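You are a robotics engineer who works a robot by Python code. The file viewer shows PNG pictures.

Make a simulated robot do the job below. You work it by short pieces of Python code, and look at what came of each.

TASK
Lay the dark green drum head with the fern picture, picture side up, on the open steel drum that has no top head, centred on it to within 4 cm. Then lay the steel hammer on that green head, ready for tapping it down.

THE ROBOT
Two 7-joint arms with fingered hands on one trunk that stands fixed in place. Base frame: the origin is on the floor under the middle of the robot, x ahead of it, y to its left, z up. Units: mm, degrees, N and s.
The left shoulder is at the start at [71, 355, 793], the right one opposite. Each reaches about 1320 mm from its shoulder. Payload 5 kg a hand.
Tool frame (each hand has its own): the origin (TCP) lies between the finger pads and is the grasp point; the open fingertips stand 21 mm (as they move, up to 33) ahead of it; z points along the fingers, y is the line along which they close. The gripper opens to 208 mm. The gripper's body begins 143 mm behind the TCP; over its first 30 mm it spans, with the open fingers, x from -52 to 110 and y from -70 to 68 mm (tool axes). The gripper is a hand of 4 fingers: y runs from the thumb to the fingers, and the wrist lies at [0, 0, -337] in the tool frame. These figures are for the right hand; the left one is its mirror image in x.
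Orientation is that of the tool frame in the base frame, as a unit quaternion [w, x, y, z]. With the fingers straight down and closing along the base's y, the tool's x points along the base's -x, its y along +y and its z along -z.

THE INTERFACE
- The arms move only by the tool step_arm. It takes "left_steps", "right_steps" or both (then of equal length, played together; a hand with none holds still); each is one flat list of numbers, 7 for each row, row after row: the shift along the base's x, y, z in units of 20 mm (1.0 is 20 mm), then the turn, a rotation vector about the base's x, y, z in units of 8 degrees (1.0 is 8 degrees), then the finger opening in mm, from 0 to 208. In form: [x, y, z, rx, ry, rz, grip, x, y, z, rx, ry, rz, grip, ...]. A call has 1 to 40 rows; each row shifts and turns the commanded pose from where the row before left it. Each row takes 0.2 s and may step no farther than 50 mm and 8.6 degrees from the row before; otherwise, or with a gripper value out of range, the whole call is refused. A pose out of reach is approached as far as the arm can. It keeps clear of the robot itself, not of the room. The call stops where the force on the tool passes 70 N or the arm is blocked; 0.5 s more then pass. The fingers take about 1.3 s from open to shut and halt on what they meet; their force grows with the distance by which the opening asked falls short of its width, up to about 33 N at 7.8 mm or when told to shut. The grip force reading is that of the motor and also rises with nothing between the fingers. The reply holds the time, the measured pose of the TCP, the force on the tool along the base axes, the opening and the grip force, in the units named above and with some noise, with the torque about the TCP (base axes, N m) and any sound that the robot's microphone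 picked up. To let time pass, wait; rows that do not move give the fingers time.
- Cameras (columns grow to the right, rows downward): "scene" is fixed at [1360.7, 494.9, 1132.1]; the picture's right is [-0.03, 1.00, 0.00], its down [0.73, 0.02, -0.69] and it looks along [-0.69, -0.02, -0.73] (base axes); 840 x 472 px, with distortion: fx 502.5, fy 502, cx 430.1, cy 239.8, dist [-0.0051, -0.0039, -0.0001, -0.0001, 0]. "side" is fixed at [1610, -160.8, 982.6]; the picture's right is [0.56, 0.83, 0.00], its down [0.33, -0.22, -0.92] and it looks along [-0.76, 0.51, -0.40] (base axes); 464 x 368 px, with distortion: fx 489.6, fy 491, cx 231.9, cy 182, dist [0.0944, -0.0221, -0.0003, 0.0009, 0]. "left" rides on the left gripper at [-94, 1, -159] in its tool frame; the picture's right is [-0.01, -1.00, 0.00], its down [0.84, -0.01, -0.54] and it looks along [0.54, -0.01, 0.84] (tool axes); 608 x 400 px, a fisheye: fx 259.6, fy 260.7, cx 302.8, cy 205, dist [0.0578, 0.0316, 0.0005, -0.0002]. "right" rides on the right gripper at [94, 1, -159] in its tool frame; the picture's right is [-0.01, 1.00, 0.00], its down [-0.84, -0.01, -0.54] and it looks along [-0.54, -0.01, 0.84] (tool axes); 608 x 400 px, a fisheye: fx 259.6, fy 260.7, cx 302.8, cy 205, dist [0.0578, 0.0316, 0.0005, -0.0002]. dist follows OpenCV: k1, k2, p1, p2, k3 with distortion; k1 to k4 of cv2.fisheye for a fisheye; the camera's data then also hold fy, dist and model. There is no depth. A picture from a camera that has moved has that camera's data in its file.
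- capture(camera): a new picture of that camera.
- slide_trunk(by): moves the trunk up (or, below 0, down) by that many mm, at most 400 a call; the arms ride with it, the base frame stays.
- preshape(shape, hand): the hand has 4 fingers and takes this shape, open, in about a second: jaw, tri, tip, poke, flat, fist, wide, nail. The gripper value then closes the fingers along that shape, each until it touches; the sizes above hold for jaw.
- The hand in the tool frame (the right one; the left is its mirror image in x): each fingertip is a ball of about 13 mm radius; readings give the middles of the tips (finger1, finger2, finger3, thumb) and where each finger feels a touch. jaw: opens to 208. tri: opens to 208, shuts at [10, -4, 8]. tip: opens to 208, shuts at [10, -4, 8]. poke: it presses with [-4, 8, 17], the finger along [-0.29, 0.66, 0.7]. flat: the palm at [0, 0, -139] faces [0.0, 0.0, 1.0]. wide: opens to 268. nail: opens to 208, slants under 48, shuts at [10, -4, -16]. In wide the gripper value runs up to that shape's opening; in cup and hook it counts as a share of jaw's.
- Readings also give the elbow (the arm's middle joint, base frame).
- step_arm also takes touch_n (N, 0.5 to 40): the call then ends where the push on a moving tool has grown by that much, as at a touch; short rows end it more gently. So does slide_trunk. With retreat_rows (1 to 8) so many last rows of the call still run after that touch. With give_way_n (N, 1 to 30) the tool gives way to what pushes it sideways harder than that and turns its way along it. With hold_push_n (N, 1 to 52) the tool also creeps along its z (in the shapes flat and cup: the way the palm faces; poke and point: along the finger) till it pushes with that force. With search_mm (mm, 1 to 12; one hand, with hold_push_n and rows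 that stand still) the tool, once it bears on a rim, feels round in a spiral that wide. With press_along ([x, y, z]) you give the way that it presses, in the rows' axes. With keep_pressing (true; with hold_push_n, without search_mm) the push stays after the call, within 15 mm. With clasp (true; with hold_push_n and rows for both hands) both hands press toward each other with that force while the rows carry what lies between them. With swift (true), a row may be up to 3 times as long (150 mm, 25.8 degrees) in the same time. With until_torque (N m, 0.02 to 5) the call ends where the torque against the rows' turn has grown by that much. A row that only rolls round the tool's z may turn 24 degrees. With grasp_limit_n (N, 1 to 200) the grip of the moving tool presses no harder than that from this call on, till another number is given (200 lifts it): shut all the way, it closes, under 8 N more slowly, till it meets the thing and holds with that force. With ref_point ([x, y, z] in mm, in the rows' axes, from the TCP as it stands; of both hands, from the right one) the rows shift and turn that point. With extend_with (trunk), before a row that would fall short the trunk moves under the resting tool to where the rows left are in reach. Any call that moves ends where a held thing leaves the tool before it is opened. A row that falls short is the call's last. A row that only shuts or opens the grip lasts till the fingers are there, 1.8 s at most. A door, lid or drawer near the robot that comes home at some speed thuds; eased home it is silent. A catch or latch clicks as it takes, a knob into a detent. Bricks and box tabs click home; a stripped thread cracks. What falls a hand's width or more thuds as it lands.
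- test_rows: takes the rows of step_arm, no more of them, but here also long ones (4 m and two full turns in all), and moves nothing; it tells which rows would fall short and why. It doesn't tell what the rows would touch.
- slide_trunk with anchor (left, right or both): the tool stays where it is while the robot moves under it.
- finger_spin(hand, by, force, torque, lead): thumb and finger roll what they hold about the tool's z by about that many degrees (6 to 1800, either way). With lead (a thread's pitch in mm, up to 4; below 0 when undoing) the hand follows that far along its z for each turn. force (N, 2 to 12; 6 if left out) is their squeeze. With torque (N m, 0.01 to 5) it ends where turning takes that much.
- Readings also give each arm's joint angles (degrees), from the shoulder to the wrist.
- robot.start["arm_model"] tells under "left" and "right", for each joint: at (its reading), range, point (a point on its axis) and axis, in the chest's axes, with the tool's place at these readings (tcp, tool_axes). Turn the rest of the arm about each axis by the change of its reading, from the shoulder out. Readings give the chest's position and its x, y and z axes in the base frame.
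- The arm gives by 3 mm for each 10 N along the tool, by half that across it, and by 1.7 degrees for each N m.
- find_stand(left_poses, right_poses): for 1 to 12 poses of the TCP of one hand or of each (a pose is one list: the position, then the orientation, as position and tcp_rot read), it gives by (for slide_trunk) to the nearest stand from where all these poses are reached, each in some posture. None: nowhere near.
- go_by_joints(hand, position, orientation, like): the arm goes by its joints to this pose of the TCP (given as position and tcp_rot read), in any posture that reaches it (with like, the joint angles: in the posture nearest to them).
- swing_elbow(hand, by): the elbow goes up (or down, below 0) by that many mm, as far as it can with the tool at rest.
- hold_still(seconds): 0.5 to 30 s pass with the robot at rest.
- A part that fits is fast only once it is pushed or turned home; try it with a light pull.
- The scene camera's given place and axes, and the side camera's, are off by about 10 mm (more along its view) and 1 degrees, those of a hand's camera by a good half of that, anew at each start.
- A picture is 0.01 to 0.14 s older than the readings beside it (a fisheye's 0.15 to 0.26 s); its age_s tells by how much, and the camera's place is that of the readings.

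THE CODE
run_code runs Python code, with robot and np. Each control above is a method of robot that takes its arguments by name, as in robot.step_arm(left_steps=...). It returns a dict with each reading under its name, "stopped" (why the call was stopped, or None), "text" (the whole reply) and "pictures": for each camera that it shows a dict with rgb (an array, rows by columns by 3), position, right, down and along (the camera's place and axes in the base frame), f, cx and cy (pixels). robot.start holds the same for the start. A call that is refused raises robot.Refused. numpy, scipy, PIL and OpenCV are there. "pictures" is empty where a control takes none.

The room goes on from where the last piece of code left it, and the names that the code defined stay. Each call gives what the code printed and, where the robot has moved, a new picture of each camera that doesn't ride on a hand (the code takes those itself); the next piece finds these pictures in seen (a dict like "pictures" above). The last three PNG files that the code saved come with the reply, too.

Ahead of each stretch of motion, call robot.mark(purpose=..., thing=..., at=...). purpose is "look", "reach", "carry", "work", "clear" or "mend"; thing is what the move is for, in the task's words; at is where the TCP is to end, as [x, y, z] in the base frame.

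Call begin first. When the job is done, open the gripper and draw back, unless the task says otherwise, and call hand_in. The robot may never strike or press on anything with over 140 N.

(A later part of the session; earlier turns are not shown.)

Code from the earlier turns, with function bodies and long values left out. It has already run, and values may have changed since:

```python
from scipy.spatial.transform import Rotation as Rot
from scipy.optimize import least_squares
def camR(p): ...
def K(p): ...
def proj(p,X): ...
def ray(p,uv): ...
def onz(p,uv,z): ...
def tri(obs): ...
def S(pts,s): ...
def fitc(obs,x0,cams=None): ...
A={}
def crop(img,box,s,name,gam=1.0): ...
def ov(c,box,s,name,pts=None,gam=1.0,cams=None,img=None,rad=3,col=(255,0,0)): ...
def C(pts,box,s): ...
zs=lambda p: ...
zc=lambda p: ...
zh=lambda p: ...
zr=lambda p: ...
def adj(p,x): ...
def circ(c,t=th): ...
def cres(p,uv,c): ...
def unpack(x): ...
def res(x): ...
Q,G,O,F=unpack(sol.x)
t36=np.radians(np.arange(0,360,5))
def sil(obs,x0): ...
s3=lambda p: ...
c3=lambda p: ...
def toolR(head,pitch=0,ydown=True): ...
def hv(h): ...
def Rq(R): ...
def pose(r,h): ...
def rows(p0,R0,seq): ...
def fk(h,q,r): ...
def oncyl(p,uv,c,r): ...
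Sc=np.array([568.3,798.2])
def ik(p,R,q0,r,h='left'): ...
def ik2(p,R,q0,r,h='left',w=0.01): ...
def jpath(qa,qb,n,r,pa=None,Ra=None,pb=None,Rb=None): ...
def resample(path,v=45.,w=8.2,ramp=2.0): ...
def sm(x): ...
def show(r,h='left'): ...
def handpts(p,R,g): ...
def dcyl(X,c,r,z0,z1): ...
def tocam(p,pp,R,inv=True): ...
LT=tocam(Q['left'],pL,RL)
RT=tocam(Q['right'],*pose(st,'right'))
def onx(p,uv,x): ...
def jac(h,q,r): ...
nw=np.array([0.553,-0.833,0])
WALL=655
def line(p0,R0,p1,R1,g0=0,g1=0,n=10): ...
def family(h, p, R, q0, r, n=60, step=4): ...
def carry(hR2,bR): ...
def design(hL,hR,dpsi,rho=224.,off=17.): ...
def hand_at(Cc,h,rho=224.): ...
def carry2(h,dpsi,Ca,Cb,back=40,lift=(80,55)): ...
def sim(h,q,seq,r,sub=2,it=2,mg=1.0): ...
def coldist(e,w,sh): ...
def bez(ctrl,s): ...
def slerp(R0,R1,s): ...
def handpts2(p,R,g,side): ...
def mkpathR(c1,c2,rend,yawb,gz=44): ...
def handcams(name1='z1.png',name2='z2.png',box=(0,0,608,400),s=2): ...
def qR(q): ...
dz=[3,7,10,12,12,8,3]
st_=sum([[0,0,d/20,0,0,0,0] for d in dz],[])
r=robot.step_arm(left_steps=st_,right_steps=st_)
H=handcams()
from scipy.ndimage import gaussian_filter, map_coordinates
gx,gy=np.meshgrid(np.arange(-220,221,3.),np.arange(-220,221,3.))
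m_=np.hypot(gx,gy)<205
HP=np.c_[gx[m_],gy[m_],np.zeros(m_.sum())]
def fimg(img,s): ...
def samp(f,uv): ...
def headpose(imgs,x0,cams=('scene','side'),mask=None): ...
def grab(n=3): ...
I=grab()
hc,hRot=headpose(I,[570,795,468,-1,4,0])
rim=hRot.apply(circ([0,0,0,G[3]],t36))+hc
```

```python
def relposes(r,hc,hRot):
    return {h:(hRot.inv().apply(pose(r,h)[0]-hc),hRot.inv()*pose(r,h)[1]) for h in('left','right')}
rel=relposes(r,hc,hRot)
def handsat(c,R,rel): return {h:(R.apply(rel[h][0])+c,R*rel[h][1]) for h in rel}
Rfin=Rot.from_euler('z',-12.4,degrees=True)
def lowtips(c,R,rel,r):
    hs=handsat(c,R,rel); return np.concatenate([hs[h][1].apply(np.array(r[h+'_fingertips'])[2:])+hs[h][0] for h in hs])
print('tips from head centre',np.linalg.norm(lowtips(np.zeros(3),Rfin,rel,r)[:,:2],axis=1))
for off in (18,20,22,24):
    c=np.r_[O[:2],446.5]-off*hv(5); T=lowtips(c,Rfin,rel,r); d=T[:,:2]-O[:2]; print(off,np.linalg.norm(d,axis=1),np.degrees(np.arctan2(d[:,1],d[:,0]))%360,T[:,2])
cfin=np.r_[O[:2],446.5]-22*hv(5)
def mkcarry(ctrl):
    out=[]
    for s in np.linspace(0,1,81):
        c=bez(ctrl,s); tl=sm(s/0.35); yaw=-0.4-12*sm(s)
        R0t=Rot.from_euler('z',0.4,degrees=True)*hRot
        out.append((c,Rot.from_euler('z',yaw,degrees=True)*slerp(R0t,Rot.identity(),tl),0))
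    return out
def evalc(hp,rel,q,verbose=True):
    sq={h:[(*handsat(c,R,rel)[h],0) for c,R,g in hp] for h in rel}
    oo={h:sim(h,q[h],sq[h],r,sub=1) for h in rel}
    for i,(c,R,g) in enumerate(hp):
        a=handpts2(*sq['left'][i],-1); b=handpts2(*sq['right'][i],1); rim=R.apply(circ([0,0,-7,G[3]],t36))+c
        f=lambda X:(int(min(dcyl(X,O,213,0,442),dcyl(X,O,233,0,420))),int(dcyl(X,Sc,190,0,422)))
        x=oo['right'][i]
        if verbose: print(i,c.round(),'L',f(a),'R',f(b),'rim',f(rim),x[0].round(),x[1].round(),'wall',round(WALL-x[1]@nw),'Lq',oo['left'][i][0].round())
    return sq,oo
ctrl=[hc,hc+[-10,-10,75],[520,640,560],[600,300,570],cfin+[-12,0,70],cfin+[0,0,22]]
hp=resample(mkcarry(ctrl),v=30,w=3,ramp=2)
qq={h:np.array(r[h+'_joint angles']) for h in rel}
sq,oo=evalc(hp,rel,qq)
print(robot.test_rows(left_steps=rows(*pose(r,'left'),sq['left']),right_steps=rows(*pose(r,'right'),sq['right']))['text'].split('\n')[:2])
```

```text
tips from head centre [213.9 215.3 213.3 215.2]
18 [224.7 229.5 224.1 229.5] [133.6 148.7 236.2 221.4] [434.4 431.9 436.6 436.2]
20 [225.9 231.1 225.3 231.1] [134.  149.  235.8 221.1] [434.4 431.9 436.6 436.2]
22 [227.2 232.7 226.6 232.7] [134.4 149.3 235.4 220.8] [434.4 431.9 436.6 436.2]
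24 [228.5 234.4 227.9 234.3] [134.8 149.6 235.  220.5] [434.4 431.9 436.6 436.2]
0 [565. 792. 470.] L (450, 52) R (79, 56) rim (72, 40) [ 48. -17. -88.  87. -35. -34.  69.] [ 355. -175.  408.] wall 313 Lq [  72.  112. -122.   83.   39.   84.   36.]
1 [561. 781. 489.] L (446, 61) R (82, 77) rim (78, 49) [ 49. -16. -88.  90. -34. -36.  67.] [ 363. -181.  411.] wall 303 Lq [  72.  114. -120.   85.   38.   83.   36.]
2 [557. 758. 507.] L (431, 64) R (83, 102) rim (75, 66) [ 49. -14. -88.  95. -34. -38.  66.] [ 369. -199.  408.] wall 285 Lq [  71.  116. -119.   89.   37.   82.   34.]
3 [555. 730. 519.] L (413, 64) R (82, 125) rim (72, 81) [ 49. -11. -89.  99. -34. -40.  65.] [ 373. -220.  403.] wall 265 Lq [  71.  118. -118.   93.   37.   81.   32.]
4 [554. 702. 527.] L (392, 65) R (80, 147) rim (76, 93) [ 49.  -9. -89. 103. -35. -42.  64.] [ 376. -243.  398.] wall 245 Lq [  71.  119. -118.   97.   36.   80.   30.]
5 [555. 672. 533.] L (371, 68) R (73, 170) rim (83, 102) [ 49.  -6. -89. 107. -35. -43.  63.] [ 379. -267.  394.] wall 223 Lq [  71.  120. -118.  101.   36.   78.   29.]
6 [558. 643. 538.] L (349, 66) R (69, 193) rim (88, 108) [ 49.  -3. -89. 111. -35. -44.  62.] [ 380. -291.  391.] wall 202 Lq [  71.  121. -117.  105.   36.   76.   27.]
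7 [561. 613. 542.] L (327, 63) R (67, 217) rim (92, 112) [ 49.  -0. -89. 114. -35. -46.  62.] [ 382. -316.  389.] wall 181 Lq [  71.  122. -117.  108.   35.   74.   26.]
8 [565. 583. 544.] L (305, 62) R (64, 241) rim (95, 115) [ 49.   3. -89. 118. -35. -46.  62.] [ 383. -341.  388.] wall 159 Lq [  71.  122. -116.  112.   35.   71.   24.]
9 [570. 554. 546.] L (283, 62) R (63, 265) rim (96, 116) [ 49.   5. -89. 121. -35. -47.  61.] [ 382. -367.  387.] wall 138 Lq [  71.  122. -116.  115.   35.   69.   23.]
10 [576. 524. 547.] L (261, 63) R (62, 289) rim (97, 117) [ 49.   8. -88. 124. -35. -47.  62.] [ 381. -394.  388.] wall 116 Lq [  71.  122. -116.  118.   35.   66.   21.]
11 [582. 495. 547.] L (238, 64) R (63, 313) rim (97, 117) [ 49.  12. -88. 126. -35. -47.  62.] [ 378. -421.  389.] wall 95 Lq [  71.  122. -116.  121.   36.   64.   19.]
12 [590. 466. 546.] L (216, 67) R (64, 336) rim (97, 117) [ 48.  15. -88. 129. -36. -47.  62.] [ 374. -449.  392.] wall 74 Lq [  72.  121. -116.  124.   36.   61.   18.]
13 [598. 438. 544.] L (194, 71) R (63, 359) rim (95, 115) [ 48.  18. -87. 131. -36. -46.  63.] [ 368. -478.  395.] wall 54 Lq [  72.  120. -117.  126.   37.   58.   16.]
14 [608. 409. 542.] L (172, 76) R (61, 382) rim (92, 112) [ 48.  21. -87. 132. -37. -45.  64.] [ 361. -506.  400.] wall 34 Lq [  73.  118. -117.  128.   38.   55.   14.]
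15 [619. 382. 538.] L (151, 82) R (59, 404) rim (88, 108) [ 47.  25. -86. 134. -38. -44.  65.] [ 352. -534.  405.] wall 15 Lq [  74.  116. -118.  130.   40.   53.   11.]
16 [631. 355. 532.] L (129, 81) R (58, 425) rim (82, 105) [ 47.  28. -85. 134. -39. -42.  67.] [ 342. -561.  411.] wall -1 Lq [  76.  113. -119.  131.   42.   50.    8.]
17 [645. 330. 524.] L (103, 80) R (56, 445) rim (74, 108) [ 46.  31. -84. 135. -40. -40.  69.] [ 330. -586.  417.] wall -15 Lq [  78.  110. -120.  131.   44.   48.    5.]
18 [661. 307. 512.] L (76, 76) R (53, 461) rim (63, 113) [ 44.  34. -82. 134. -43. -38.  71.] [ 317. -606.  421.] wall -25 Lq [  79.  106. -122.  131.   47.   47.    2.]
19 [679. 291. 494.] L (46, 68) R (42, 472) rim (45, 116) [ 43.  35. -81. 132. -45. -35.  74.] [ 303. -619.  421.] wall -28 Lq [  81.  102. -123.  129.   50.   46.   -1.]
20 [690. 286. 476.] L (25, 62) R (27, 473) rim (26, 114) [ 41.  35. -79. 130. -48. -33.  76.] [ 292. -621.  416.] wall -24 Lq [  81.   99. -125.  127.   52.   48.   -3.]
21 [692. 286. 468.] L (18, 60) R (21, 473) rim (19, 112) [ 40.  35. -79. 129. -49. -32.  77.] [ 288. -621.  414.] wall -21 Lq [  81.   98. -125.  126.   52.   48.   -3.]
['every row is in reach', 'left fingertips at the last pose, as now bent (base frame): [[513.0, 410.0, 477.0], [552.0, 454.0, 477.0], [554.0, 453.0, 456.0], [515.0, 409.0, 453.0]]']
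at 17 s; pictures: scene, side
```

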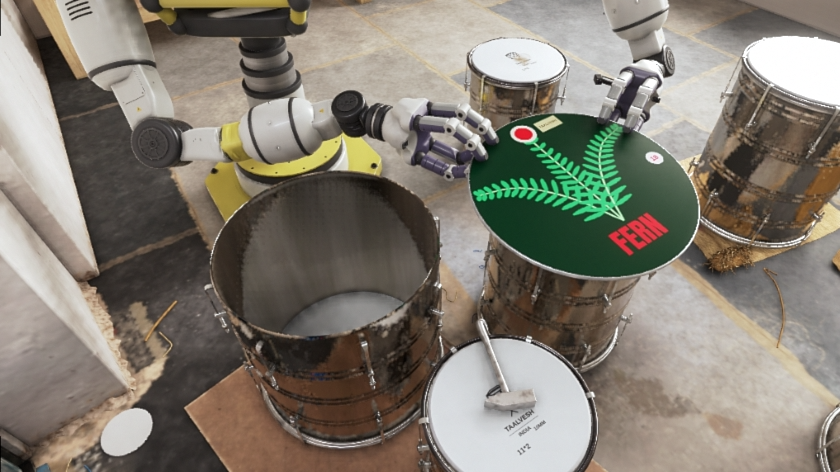

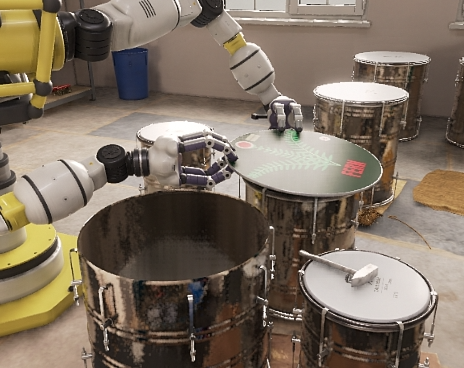

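```python
dense=mkcarry(ctrl)
k=next(i for i,x in enumerate(dense) if x[0][1]<585)
rest=resample(dense[k:],v=30,w=3,ramp=2)
hp1=resample(dense[:k+1],v=30,w=3,ramp=2)
sq,oo=evalc(hp1,rel,qq,False)
sq2={h:[(*handsat(c,R,rel)[h],0) for c,R,g in rest] for h in rel}
for q,e in family('right',*sq['right'][-1][:2],oo['right'][-1][0],r,n=60)[::4][:12]:
    o3=sim('right',q,sq2['right'],r,sub=1); print('  ',q.round(),e.round(),'->',round(min(WALL-x[1]@nw for x in o3)))
kw=dict(left_steps=rows(*pose(r,'left'),sq['left']),right_steps=rows(*pose(r,'right'),sq['right']))
t=robot.test_rows(**kw)['text']; print(t.split('\n')[0],len(hp1))
if 'every row is in reach' in t:
    robot.mark(purpose='carry',thing='dark green drum head',at=[float(v) for v in handsat(cfin,Rfin,rel)['right'][0]])
    r=robot.step_arm(**kw); print(r['stopped'],r['text']); print('wall',WALL-np.array(r['right_elbow'])@nw, sq['left'][-1][0],sq['right'][-1][0])
    I=grab(); hc2,hRot2=headpose(I,np.r_[hp1[-1][0],np.degrees(hp1[-1][1].as_rotvec())]); print(hp1[-1][0],np.degrees(hp1[-1][1].as_rotvec()))
```

```text
[-11. -22. -50. 118.  25. -36. -56.] [ -83. -139.  358.] -> 394
   [ -5. -17. -53. 118.  19. -33. -43.] [ -44. -174.  330.] -> 315
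   [  0. -14. -56. 118.  12. -31. -31.] [  -4. -205.  311.] -> 259
   [  5. -10. -59. 118.   5. -30. -19.] [  37. -232.  299.] -> 218
   [ 11.  -8. -62. 118.  -3. -30.  -6.] [  80. -256.  292.] -> 184
   [ 16.  -5. -65. 118. -10. -31.   6.] [ 125. -278.  291.] -> 155
   [ 22.  -3. -69. 118. -17. -33.  19.] [ 172. -298.  296.] -> 122
   [ 28.  -0. -74. 118. -23. -35.  31.] [ 224. -316.  307.] -> 87
   [ 35.   1. -79. 118. -29. -38.  42.] [ 280. -331.  327.] -> 48
   [ 43.   3. -84. 118. -33. -43.  54.] [ 339. -341.  358.] -> 5
   [ 53.   3. -92. 118. -36. -49.  67.] [ 411. -344.  411.] -> -48
   [ 62.   2. -99. 118. -37. -55.  77.] [ 464. -337.  465.] -> -80
every row is in reach 11
None time_s: 19.6
left_position: [384.5, 703.7, 544.3]
left_tcp_rot: [0.642, 0.61, 0.302, 0.354]
left_contact_force: [1.4, -7.0, -1.1]
left_ft_torque: [-0.53, 0.1, -0.2]
left_width: 2.3
left_gripper_force: 33.0
left_shape: jaw
left_fingertips: [[-29.6, 11.6, 6.7], [29.6, 8.4, 6.5], [28.9, -13.4, 7.9], [-30.3, -11.7, 6.3]]
left_touch: [[-29.7, 2.6, 5.7], [28.8, -0.7, 6.0], [30.5, -5.7, 5.4], [-30.2, -6.0, -0.2]]
left_joint angles: [70.9, 122.3, -116.6, 112.4, 35.5, 70.6, 23.7]
left_elbow: [-148.0, 804.6, 903.3]
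right_position: [454.4, 389.2, 545.1]
right_tcp_rot: [0.207, 0.155, 0.667, 0.698]
right_contact_force: [-1.7, 6.7, -1.0]
right_ft_torque: [0.37, 0.26, 0.22]
right_width: 3.7
right_gripper_force: 32.7
right_shape: jaw
right_fingertips: [[28.5, 11.6, 6.0], [-29.1, 8.3, 5.3], [-28.6, -13.4, 7.1], [29.8, -10.0, 5.7]]
right_touch: [[30.3, 2.5, 4.9], [-29.1, -0.8, 5.3], [-30.2, -8.0, 1.9], [29.9, -3.1, 1.8]]
right_joint angles: [48.7, 3.0, -88.6, 117.9, -34.5, -46.2, 61.4]
right_elbow: [380.7, -345.7, 388.5]
left joints allow a turn about the tool's z of: [240.0, -170.0]
right joints allow a turn about the tool's z of: [160.0, -160.0]
trunk travel left (down, up): [-175.0, 446.0]
chest position: [51.7, 0.1, 798.0]
chest axes: [[0.9791, 0.0, -0.2034], [0.0, 1.0, 0.0], [0.2034, 0.0, 0.9791]]
wall 156.5048 [383.6 703.9 542.5] [454.9 390.4 545.7]
head centre [565.9 578.8 543.5] rotvec [-0.2  0.7 -4.6] tilt 0.7 toward 14 res 0.63
[565.3 580.  544.6] [ 0.   0.  -4.6]
at 20 s; pictures: scene, side
```

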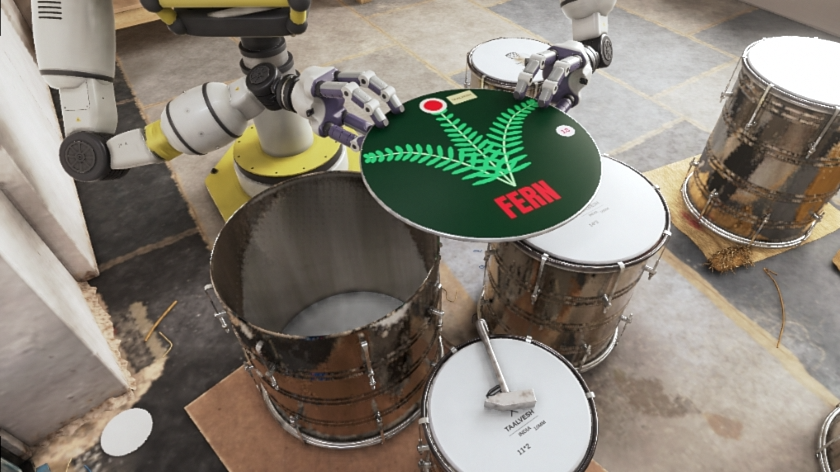

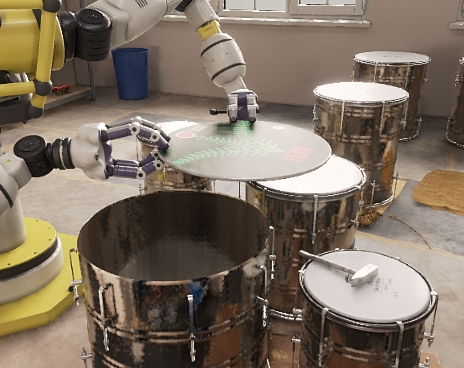

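```python
robot.mark(purpose='carry',thing='dark green drum head',at=[float(v) for v in r['right_position']])
r=robot.swing_elbow(hand='right',by=-105); print(r['stopped'],r['text'])
I=grab(); hc2,hRot2=headpose(I,np.r_[hc2,np.degrees(hRot2.as_rotvec())])
o3=sim('right',r['right_joint angles'],sq2['right'],r,sub=1); print([round(WALL-x[1]@nw) for x in o3])
```

```text
None time_s: 21.7
left_position: [384.3, 704.1, 543.9]
left_tcp_rot: [0.641, 0.61, 0.302, 0.354]
left_contact_force: [1.9, -6.6, -1.0]
left_ft_torque: [-0.54, 0.09, -0.23]
left_width: 2.0
left_gripper_force: 32.8
left_shape: jaw
left_fingertips: [[-29.6, 11.6, 6.7], [29.6, 8.4, 6.5], [28.8, -12.6, 6.6], [-30.3, -11.7, 6.3]]
left_touch: [[-30.0, 3.3, 6.4], [28.9, -0.3, 6.3], [31.1, -6.2, 4.5], [-30.2, -5.3, 0.0]]
left_joint angles: [70.8, 122.3, -116.6, 112.4, 35.5, 70.6, 23.7]
left_elbow: [-148.0, 804.6, 903.3]
right_position: [455.3, 389.2, 542.9]
right_tcp_rot: [0.207, 0.156, 0.668, 0.698]
right_contact_force: [-1.5, 8.0, -1.6]
right_ft_torque: [0.43, 0.31, 0.31]
right_width: 3.7
right_gripper_force: 33.1
right_shape: jaw
right_fingertips: [[28.5, 11.6, 6.0], [-29.1, 8.3, 5.3], [-28.6, -13.4, 7.1], [29.8, -10.0, 5.7]]
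right_touch: [[30.0, 3.5, 4.7], [-28.9, -1.5, 5.0], [-30.6, -7.8, 1.8], [30.3, -2.2, 2.9]]
right_joint angles: [23.1, -1.9, -70.0, 117.8, -18.1, -32.9, 21.5]
right_elbow: [184.0, -301.3, 295.5]
trunk travel left (down, up): [-175.0, 446.0]
chest position: [51.4, 0.7, 797.3]
chest axes: [[0.979, 0.0, -0.2041], [0.0, 1.0, -0.0001], [0.2041, 0.0001, 0.979]]
head centre [565.8 579.5 542.8] rotvec [-0.   0.7 -4.5] tilt 0.7 toward 2 res 0.63
[296, 282, 263, 243, 223, 203, 183, 165, 147, 131, 120, 115, 118, 119]
at 22 s; pictures: scene, side
```

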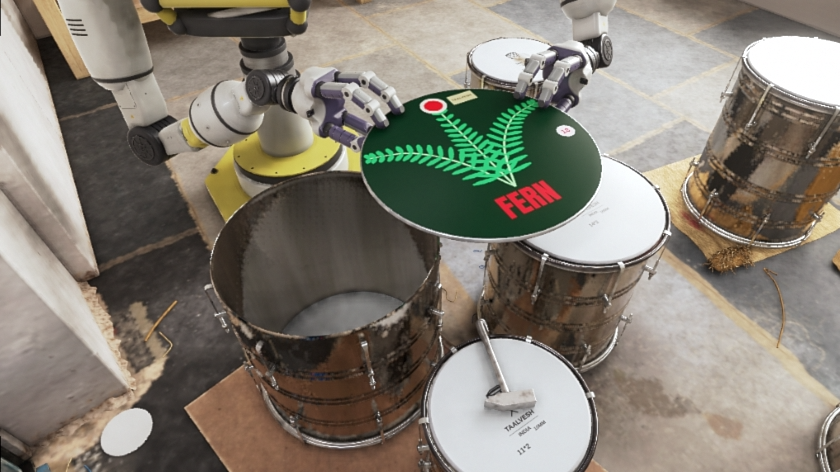

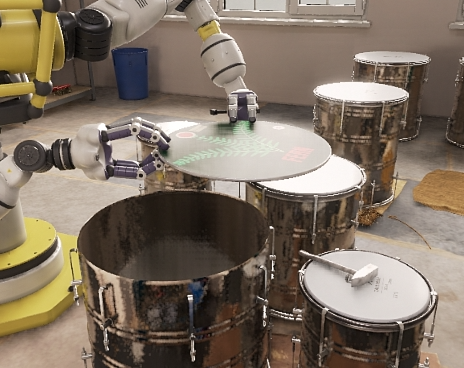

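```python
qr=np.array(r['right_joint angles'])
def elbax(h,q,r):
    p,R,pts,J=jac(h,q,r); return pts[3],J[3:,3]
for q,e,uv in [([42.1,-16.3,-86.7,81.5,-45.5,-27.9,72.8],[315.1,-176.3,380.3],(157,148)),([48.7,3.0,-88.6,117.9,-34.5,-46.2,61.4],[380.7,-345.7,388.5],(77,160))]:
    _,ax=elbax('right',np.array(q),r); print(ax.round(2).tolist(),[(t,proj(Q['scene'],np.array(e)+ax*t)[0].round().tolist()) for t in(-80,-60,-40,0,40,60,80)],uv)
e,ax=elbax('right',qr,r); e=np.array(r['right_elbow'])
u=np.cross(ax,[0,0,1]);u/=np.linalg.norm(u); v=np.cross(ax,u); tt=np.radians(np.arange(0,360,15))
pts=np.concatenate([e+ax*s*55+58*(np.outer(np.cos(tt),u)+np.outer(np.sin(tt),v)) for s in(-1,1)])
ov('scene',(40,0,300,200),5,'z1.png',pts,cams=Q,img=I['scene'],gam=0.8,rad=2)
print('final axis.n',elbax('right',o3[-3][0],r)[1]@nw)
rel=relposes(r,hc2,hRot2)
def mkcarry2(ctrl,yaw1=-12.4,ye=1.0):
    y0=np.degrees(hRot2.as_rotvec())[2]; R0t=Rot.from_euler('z',-y0,degrees=True)*hRot2
    return [(bez(ctrl,s),Rot.from_euler('z',y0+(yaw1-y0)*sm(s/ye),degrees=True)*slerp(R0t,Rot.identity(),sm(s)),0) for s in np.linspace(0,1,61)]
for c1,c2 in [([580,440,550],[620,290,555]),([620,470,560],[690,330,560]),([660,520,570],[710,380,580]),([560,440,520],[600,280,510]),([540,440,500],[580,260,490])]:
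  for yaw1 in (-12.4,-16):
    cf=np.r_[O[:2],446.5]-22*hv(17.4+yaw1)
    hp=resample(mkcarry2([hc2,c1,c2,cf+[-10,0,55],cf+[0,0,20]],yaw1),v=30,w=3,ramp=2)
    sq={h:[(*handsat(c,R,rel)[h],0) for c,R,g in hp] for h in rel}
    oo=sim('right',qr,sq['right'],r,sub=1)
    f=lambda X:min(dcyl(X,O,213,0,442),dcyl(X,O,233,0,420),dcyl(X,Sc,190,0,422))
    print(c1,yaw1,'wall',round(min(WALL-x[1]@nw for x in oo)),round(WALL-oo[-1][1]@nw),'R',[int(f(handpts2(*s,1))) for s in sq['right']],'L',[int(f(handpts2(*s,-1))) for s in sq['left']][::2])
```

```text
[0.87, -0.06, 0.49] [(-80, [190.0, 139.0]), (-60, [186.0, 140.0]), (-40, [182.0, 141.0]), (0, [173.0, 142.0]), (40, [164.0, 144.0]), (60, [159.0, 145.0]), (80, [155.0, 146.0])] (157, 148)
[0.8, -0.02, 0.6] [(-80, [115.0, 155.0]), (-60, [110.0, 155.0]), (-40, [105.0, 155.0]), (0, [94.0, 155.0]), (40, [82.0, 155.0]), (60, [76.0, 156.0]), (80, [70.0, 156.0])] (77, 160)
final axis.n 0.8637573970513044
[580, 440, 550] -12.4 wall 111 123 R [62, 60, 60, 62, 64, 64, 64, 64, 64, 63, 61, 55, 39, 24, 18] L [63, 68, 77, 89, 100, 93, 43, 18]
[580, 440, 550] -16 wall 146 173 R [62, 60, 60, 62, 64, 64, 65, 65, 66, 65, 63, 56, 40, 24, 18] L [63, 68, 76, 86, 92, 79, 43, 18]
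[620, 470, 560] -12.4 wall 112 125 R [60, 54, 49, 47, 46, 46, 47, 50, 52, 44, 39, 35, 24, 18] L [63, 62, 64, 67, 68, 63, 24]
[620, 470, 560] -16 wall 146 175 R [60, 54, 49, 47, 47, 47, 49, 52, 52, 45, 40, 36, 24, 18] L [63, 62, 63, 64, 61, 44, 24]
[660, 520, 570] -12.4 wall 119 126 R [59, 49, 45, 46, 48, 48, 46, 42, 39, 42, 38, 31, 31, 23, 18] L [62, 62, 68, 65, 61, 50, 42, 18]
[660, 520, 570] -16 wall 158 176 R [59, 50, 45, 46, 48, 48, 46, 43, 40, 44, 39, 32, 32, 23, 18] L [62, 62, 68, 65, 57, 38, 31, 18]
[560, 440, 520] -12.4 wall 116 122 R [62, 60, 58, 54, 52, 51, 51, 53, 56, 57, 55, 50, 39, 24, 18] L [63, 65, 73, 88, 102, 95, 43, 18]
[560, 440, 520] -16 wall 154 172 R [62, 60, 58, 54, 52, 52, 53, 55, 58, 58, 57, 52, 40, 24, 18] L [63, 64, 72, 83, 93, 83, 42, 18]
[540, 440, 500] -12.4 wall 115 121 R [62, 59, 56, 53, 52, 53, 54, 55, 57, 58, 57, 51, 40, 24, 18] L [63, 66, 79, 97, 114, 90, 42, 18]
[540, 440, 500] -16 wall 156 171 R [62, 59, 56, 53, 53, 54, 55, 57, 59, 61, 59, 53, 40, 24, 18] L [63, 65, 77, 93, 105, 89, 41, 18]
at 22 s; pictures: z1.png
```

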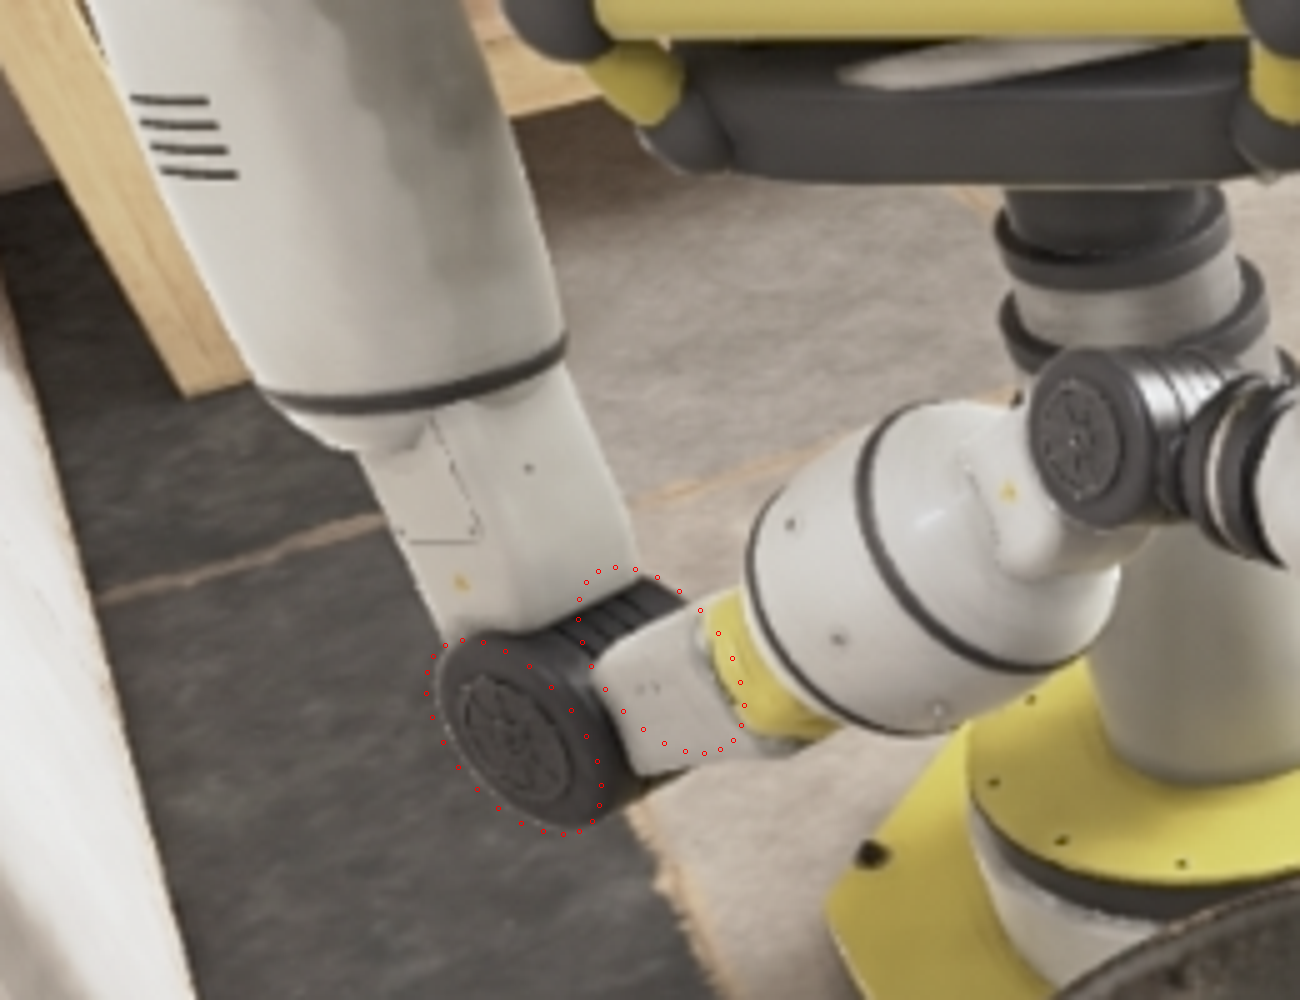

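```python
yaw1=-14.7
cf=np.r_[O[:2],446.5]-23*hv(17.4+yaw1); Rfin=Rot.from_euler('z',yaw1,degrees=True)
hp=resample(mkcarry2([hc2,[585,450,540],[630,300,535],cf+[-10,0,55],cf+[0,0,20]],yaw1),v=30,w=3,ramp=2.5)
sq={h:[(*handsat(c,R,rel)[h],0) for c,R,g in hp] for h in rel}
oo=sim('right',qr,sq['right'],r,sub=1); print([round(WALL-x[1]@nw) for x in oo],[int(f(handpts2(*s,1))) for s in sq['right']],[int(f(handpts2(*s,-1))) for s in sq['left']])
kw=dict(left_steps=rows(*pose(r,'left'),sq['left']),right_steps=rows(*pose(r,'right'),sq['right']))
t=robot.test_rows(**kw)['text']; print(t.split('\n')[0],len(hp))
if 'every row is in reach' in t and min(WALL-x[1]@nw for x in oo)>125:
    robot.mark(purpose='carry',thing='dark green drum head',at=[float(v) for v in handsat(cf,Rfin,rel)['right'][0]])
    r=robot.step_arm(**kw); print(r['stopped'],r['text']); print('wall',WALL-np.array(r['right_elbow'])@nw, sq['left'][-1][0],sq['right'][-1][0])
    I=grab(); hc3,hRot3=headpose(I,np.r_[hp[-1][0],np.degrees(hp[-1][1].as_rotvec())]); print(hp[-1][0],np.degrees(hp[-1][1].as_rotvec()))
    H=handcams()
    for h in ('left','right'):
        p,R=pose(r,h); T=R.apply(np.array(r[h+'_fingertips'])[2:])+p; d=T[:,:2]-O[:2]; print(h,np.linalg.norm(d,axis=1),np.degrees(np.arctan2(d[:,1],d[:,0]))%360,T[:,2])
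```

```text
[296, 281, 258, 237, 216, 198, 181, 166, 153, 144, 139, 139, 147, 153, 155] [62, 59, 56, 56, 56, 54, 53, 52, 52, 52, 52, 48, 36, 23, 19] [63, 63, 63, 64, 67, 70, 75, 80, 82, 80, 75, 65, 39, 23, 18]
every row is in reach 15
None time_s: 25.2
left_position: [534.1, 440.8, 465.1]
left_tcp_rot: [0.674, 0.63, 0.244, 0.299]
left_contact_force: [0.6, -7.4, -1.0]
left_ft_torque: [-0.56, 0.2, -0.17]
left_width: 1.8
left_gripper_force: 32.9
left_shape: jaw
left_fingertips: [[-29.6, 11.6, 6.7], [29.6, 8.4, 6.5], [28.5, -12.1, 7.2], [-30.3, -11.7, 6.3]]
left_touch: [[-30.8, 3.1, 7.0], [28.5, -0.4, 5.9], [31.1, -5.6, 5.5], [-30.3, -4.6, -0.1]]
left_joint angles: [79.5, 96.4, -123.2, 123.2, 49.4, 50.4, 0.3]
left_elbow: [39.7, 863.8, 784.7]
right_position: [549.5, 121.7, 468.8]
right_tcp_rot: [0.27, 0.209, 0.65, 0.679]
right_contact_force: [-1.0, 7.4, -1.6]
right_ft_torque: [0.46, 0.2, 0.39]
right_width: 3.5
right_gripper_force: 33.4
right_shape: jaw
right_fingertips: [[28.5, 11.6, 6.0], [-28.8, 8.9, 5.7], [-28.6, -13.4, 7.1], [29.9, -9.0, 5.6]]
right_touch: [[31.0, 3.5, 5.3], [-28.8, -1.5, 4.0], [-29.9, -6.3, 2.1], [30.3, -2.1, 2.8]]
right_joint angles: [13.2, 23.4, -53.2, 129.3, -17.3, -19.3, 27.2]
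right_elbow: [103.9, -528.7, 312.8]
left joints allow a turn about the tool's z of: [180.0, -170.0]
right joints allow a turn about the tool's z of: [210.0, -290.0]
trunk travel left (down, up): [-175.0, 446.0]
chest position: [51.2, 0.6, 797.7]
chest axes: [[0.9791, 0.0001, -0.2034], [-0.0001, 1.0, 0.0], [0.2034, 0.0, 0.9791]]
wall 157.13619999999997 [534.4 441.2 465.4] [548.7 118.7 465.2]
head centre [689.3 287.7 464.7] rotvec [ -0.4   0.3 -14.5] tilt 0.5 toward 47 res 0.67
[691.  286.5 466.5] [  0.   -0.  -14.7]
left [227.7 233.2] [132.4 147. ] [455.1 452.6]
right [224.9 231.9] [232.5 217.9] [457.9 458.2]
at 25 s; pictures: scene, side, z1.png, z2.png
```

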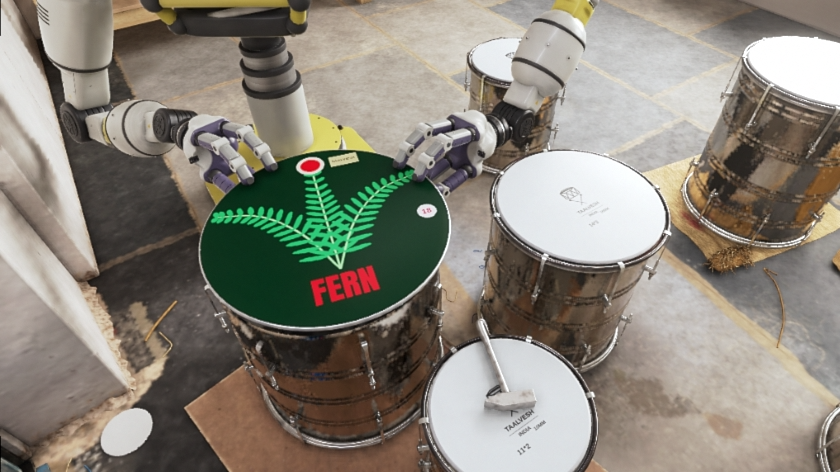

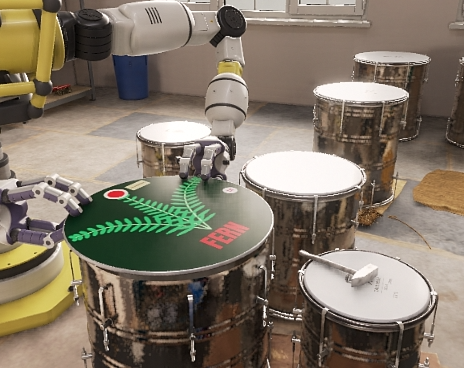

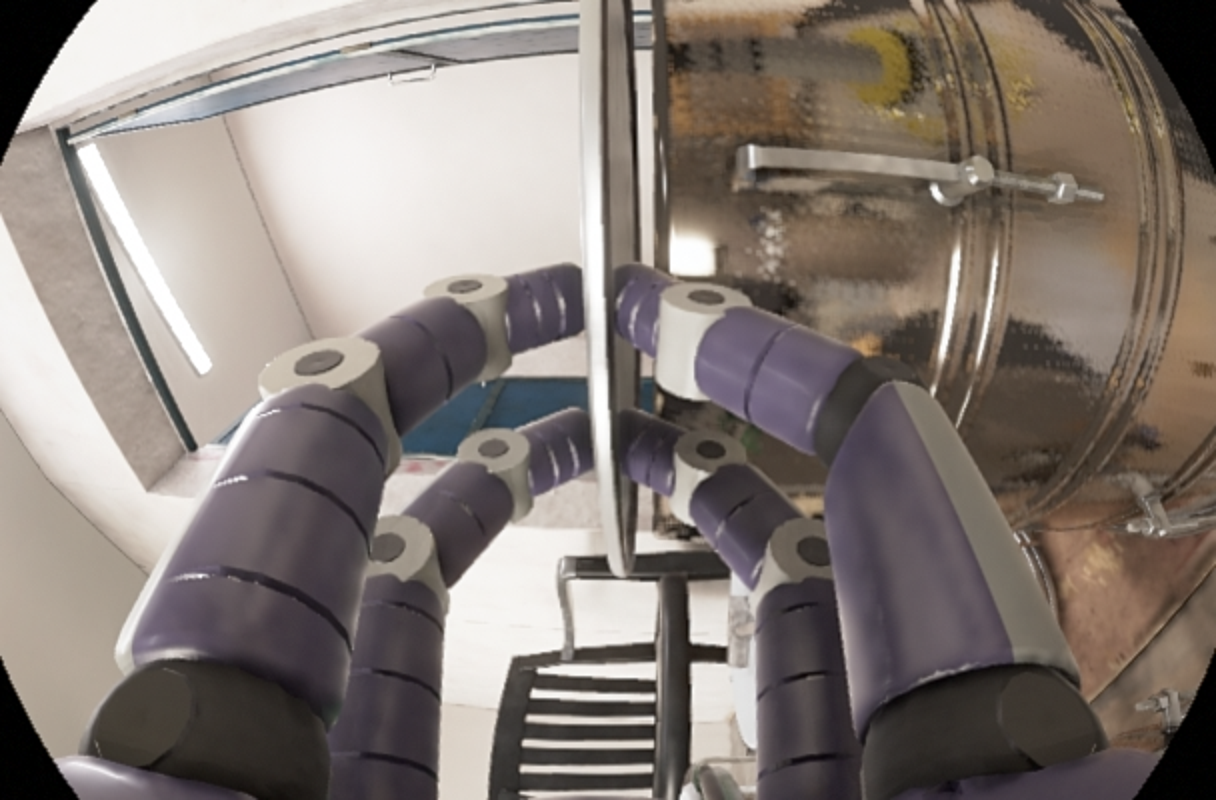

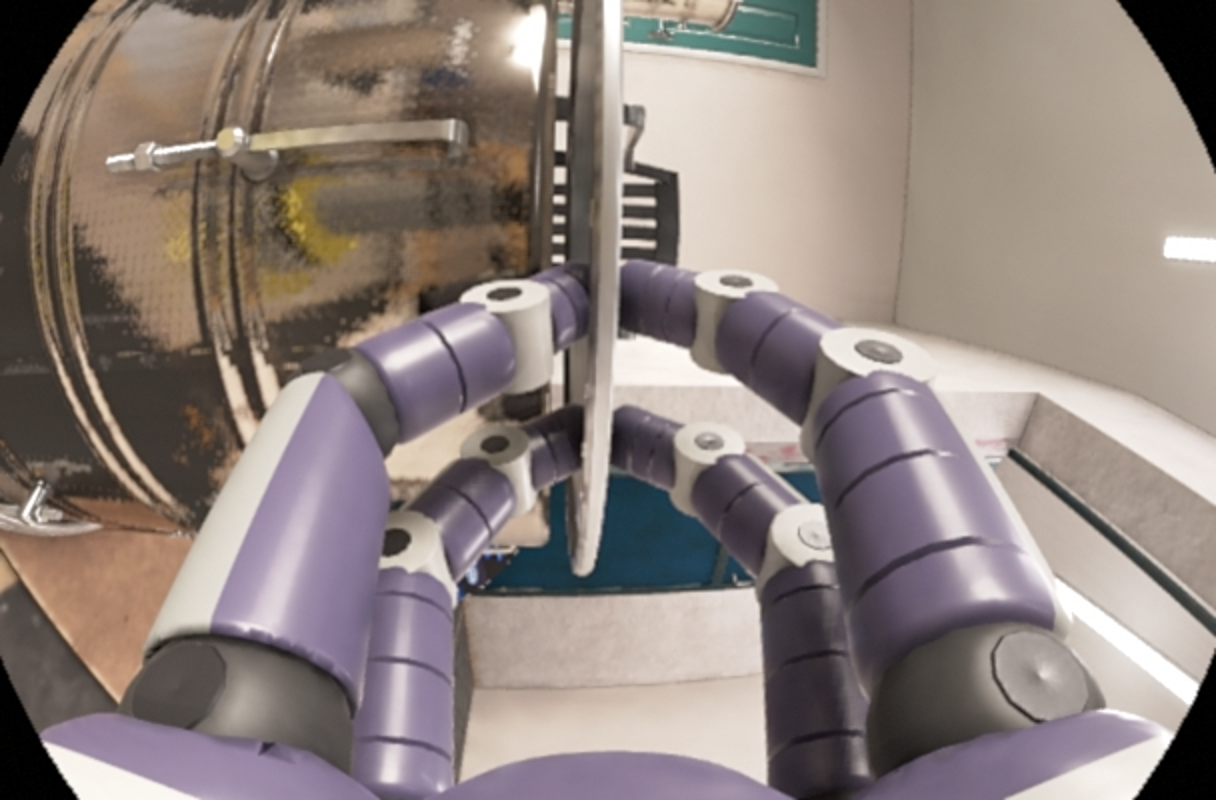

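```python
cL=tocam(LT,*pose(r,'left'),False); cR=tocam(RT,*pose(r,'right'),False)
for cam,uv in ((cL,(670,537)),(cR,(538,545))):
    d=ray(cam,S(uv,2))[0][:2]; d/=np.linalg.norm(d); v=O[:2]-cam['position'][:2]; print('tangent radius',abs(d[0]*v[1]-d[1]*v[0]))
for cam,uv in ((cL,(654,100)),(cL,(655,200)),(cR,(555,100)),(cR,(552,220))):
    d=ray(cam,S(uv,2))[0]; o=cam['position'][:2]-O[:2]; a=d[:2]@d[:2]; b=o@d[:2]; D=b*b-a*(o@o-213**2); print('rim z',(cam['position']+d*(-b-np.sqrt(D))/a)[2])
robot.mark(purpose='carry',thing='dark green drum head',at=[549.,120.,446.])
stp=[]
for dx,dy,dz_ in [(-.5,-.8,-4.5),(-.5,-.7,-5),(0,0,-5),(0,0,-4),(0,0,-2.5),(0,0,-1.5)]: stp+=[dx/20,dy/20,dz_/20,0,0,0,0]
r=robot.step_arm(left_steps=stp,right_steps=stp,touch_n=4); print(r['stopped'],r['text'])
I=grab(); hc4,hRot4=headpose(I,np.r_[hc3-[0,0,18],np.degrees(hRot3.as_rotvec())]); print('offset',hc4[:2]-O[:2])
H=handcams()
```

```text
tangent radius 210.03141566907155
tangent radius 215.4403910324554
rim z 444.95807710537326
rim z 444.8374511403128
rim z 449.3003888500762
rim z 449.5243746849908
stopped in row 6 (right hand): the force on the tool changed by as much as was asked; the commanded pose now lies on the row's line, as far along as the tool got time_s: 26.9
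left_position: [532.0, 438.9, 447.0]
left_tcp_rot: [0.678, 0.626, 0.24, 0.301]
left_contact_force: [0.4, -2.6, 0.8]
left_ft_torque: [-0.35, -0.13, -0.12]
left_width: 2.0
left_gripper_force: 32.9
left_shape: jaw
left_fingertips: [[-29.6, 11.6, 6.7], [29.6, 8.4, 6.5], [28.5, -12.1, 7.2], [-30.3, -11.7, 6.3]]
left_touch: [[-30.1, 3.0, 5.9], [29.5, 0.1, 6.1], [29.5, -5.0, 5.4], [-30.4, -6.0, 0.5]]
left_joint angles: [78.2, 93.8, -124.3, 121.3, 50.7, 53.3, -2.2]
left_elbow: [59.0, 866.1, 773.9]
right_position: [546.5, 117.9, 452.3]
right_tcp_rot: [0.269, 0.203, 0.65, 0.681]
right_contact_force: [-0.9, 3.2, -1.0]
right_ft_torque: [0.45, 0.04, 0.48]
right_width: 3.5
right_gripper_force: 32.5
right_shape: jaw
right_fingertips: [[28.5, 11.6, 6.0], [-28.8, 8.9, 5.7], [-29.0, -11.9, 6.3], [29.9, -9.0, 5.6]]
right_touch: [[29.9, 3.2, 6.3], [-28.9, -0.1, 5.9], [-29.6, -5.6, 1.7], [29.7, -1.7, 3.0]]
right_joint angles: [12.0, 23.8, -52.5, 127.6, -17.8, -16.1, 27.2]
right_elbow: [96.2, -535.2, 314.0]
left joints allow a turn about the tool's z of: [170.0, -170.0]
right joints allow a turn about the tool's z of: [220.0, -290.0]
trunk travel left (down, up): [-175.0, 446.0]
chest position: [51.3, 0.6, 797.7]
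chest axes: [[0.9791, 0.0002, -0.2036], [-0.0002, 1.0, 0.0], [0.2036, 0.0, 0.9791]]
stopped in row 6 (right hand): the force on the tool changed by as much as was asked; the commanded pose now lies on the row's line, as far along as the tool got
head centre [687.8 284.9 451.5] rotvec [ -0.3  -1.  -14.6] tilt 1.1 toward 155 res 0.66
offset [-26.2  -2.7]
at 27 s; pictures: scene, side, z1.png, z2.png
```

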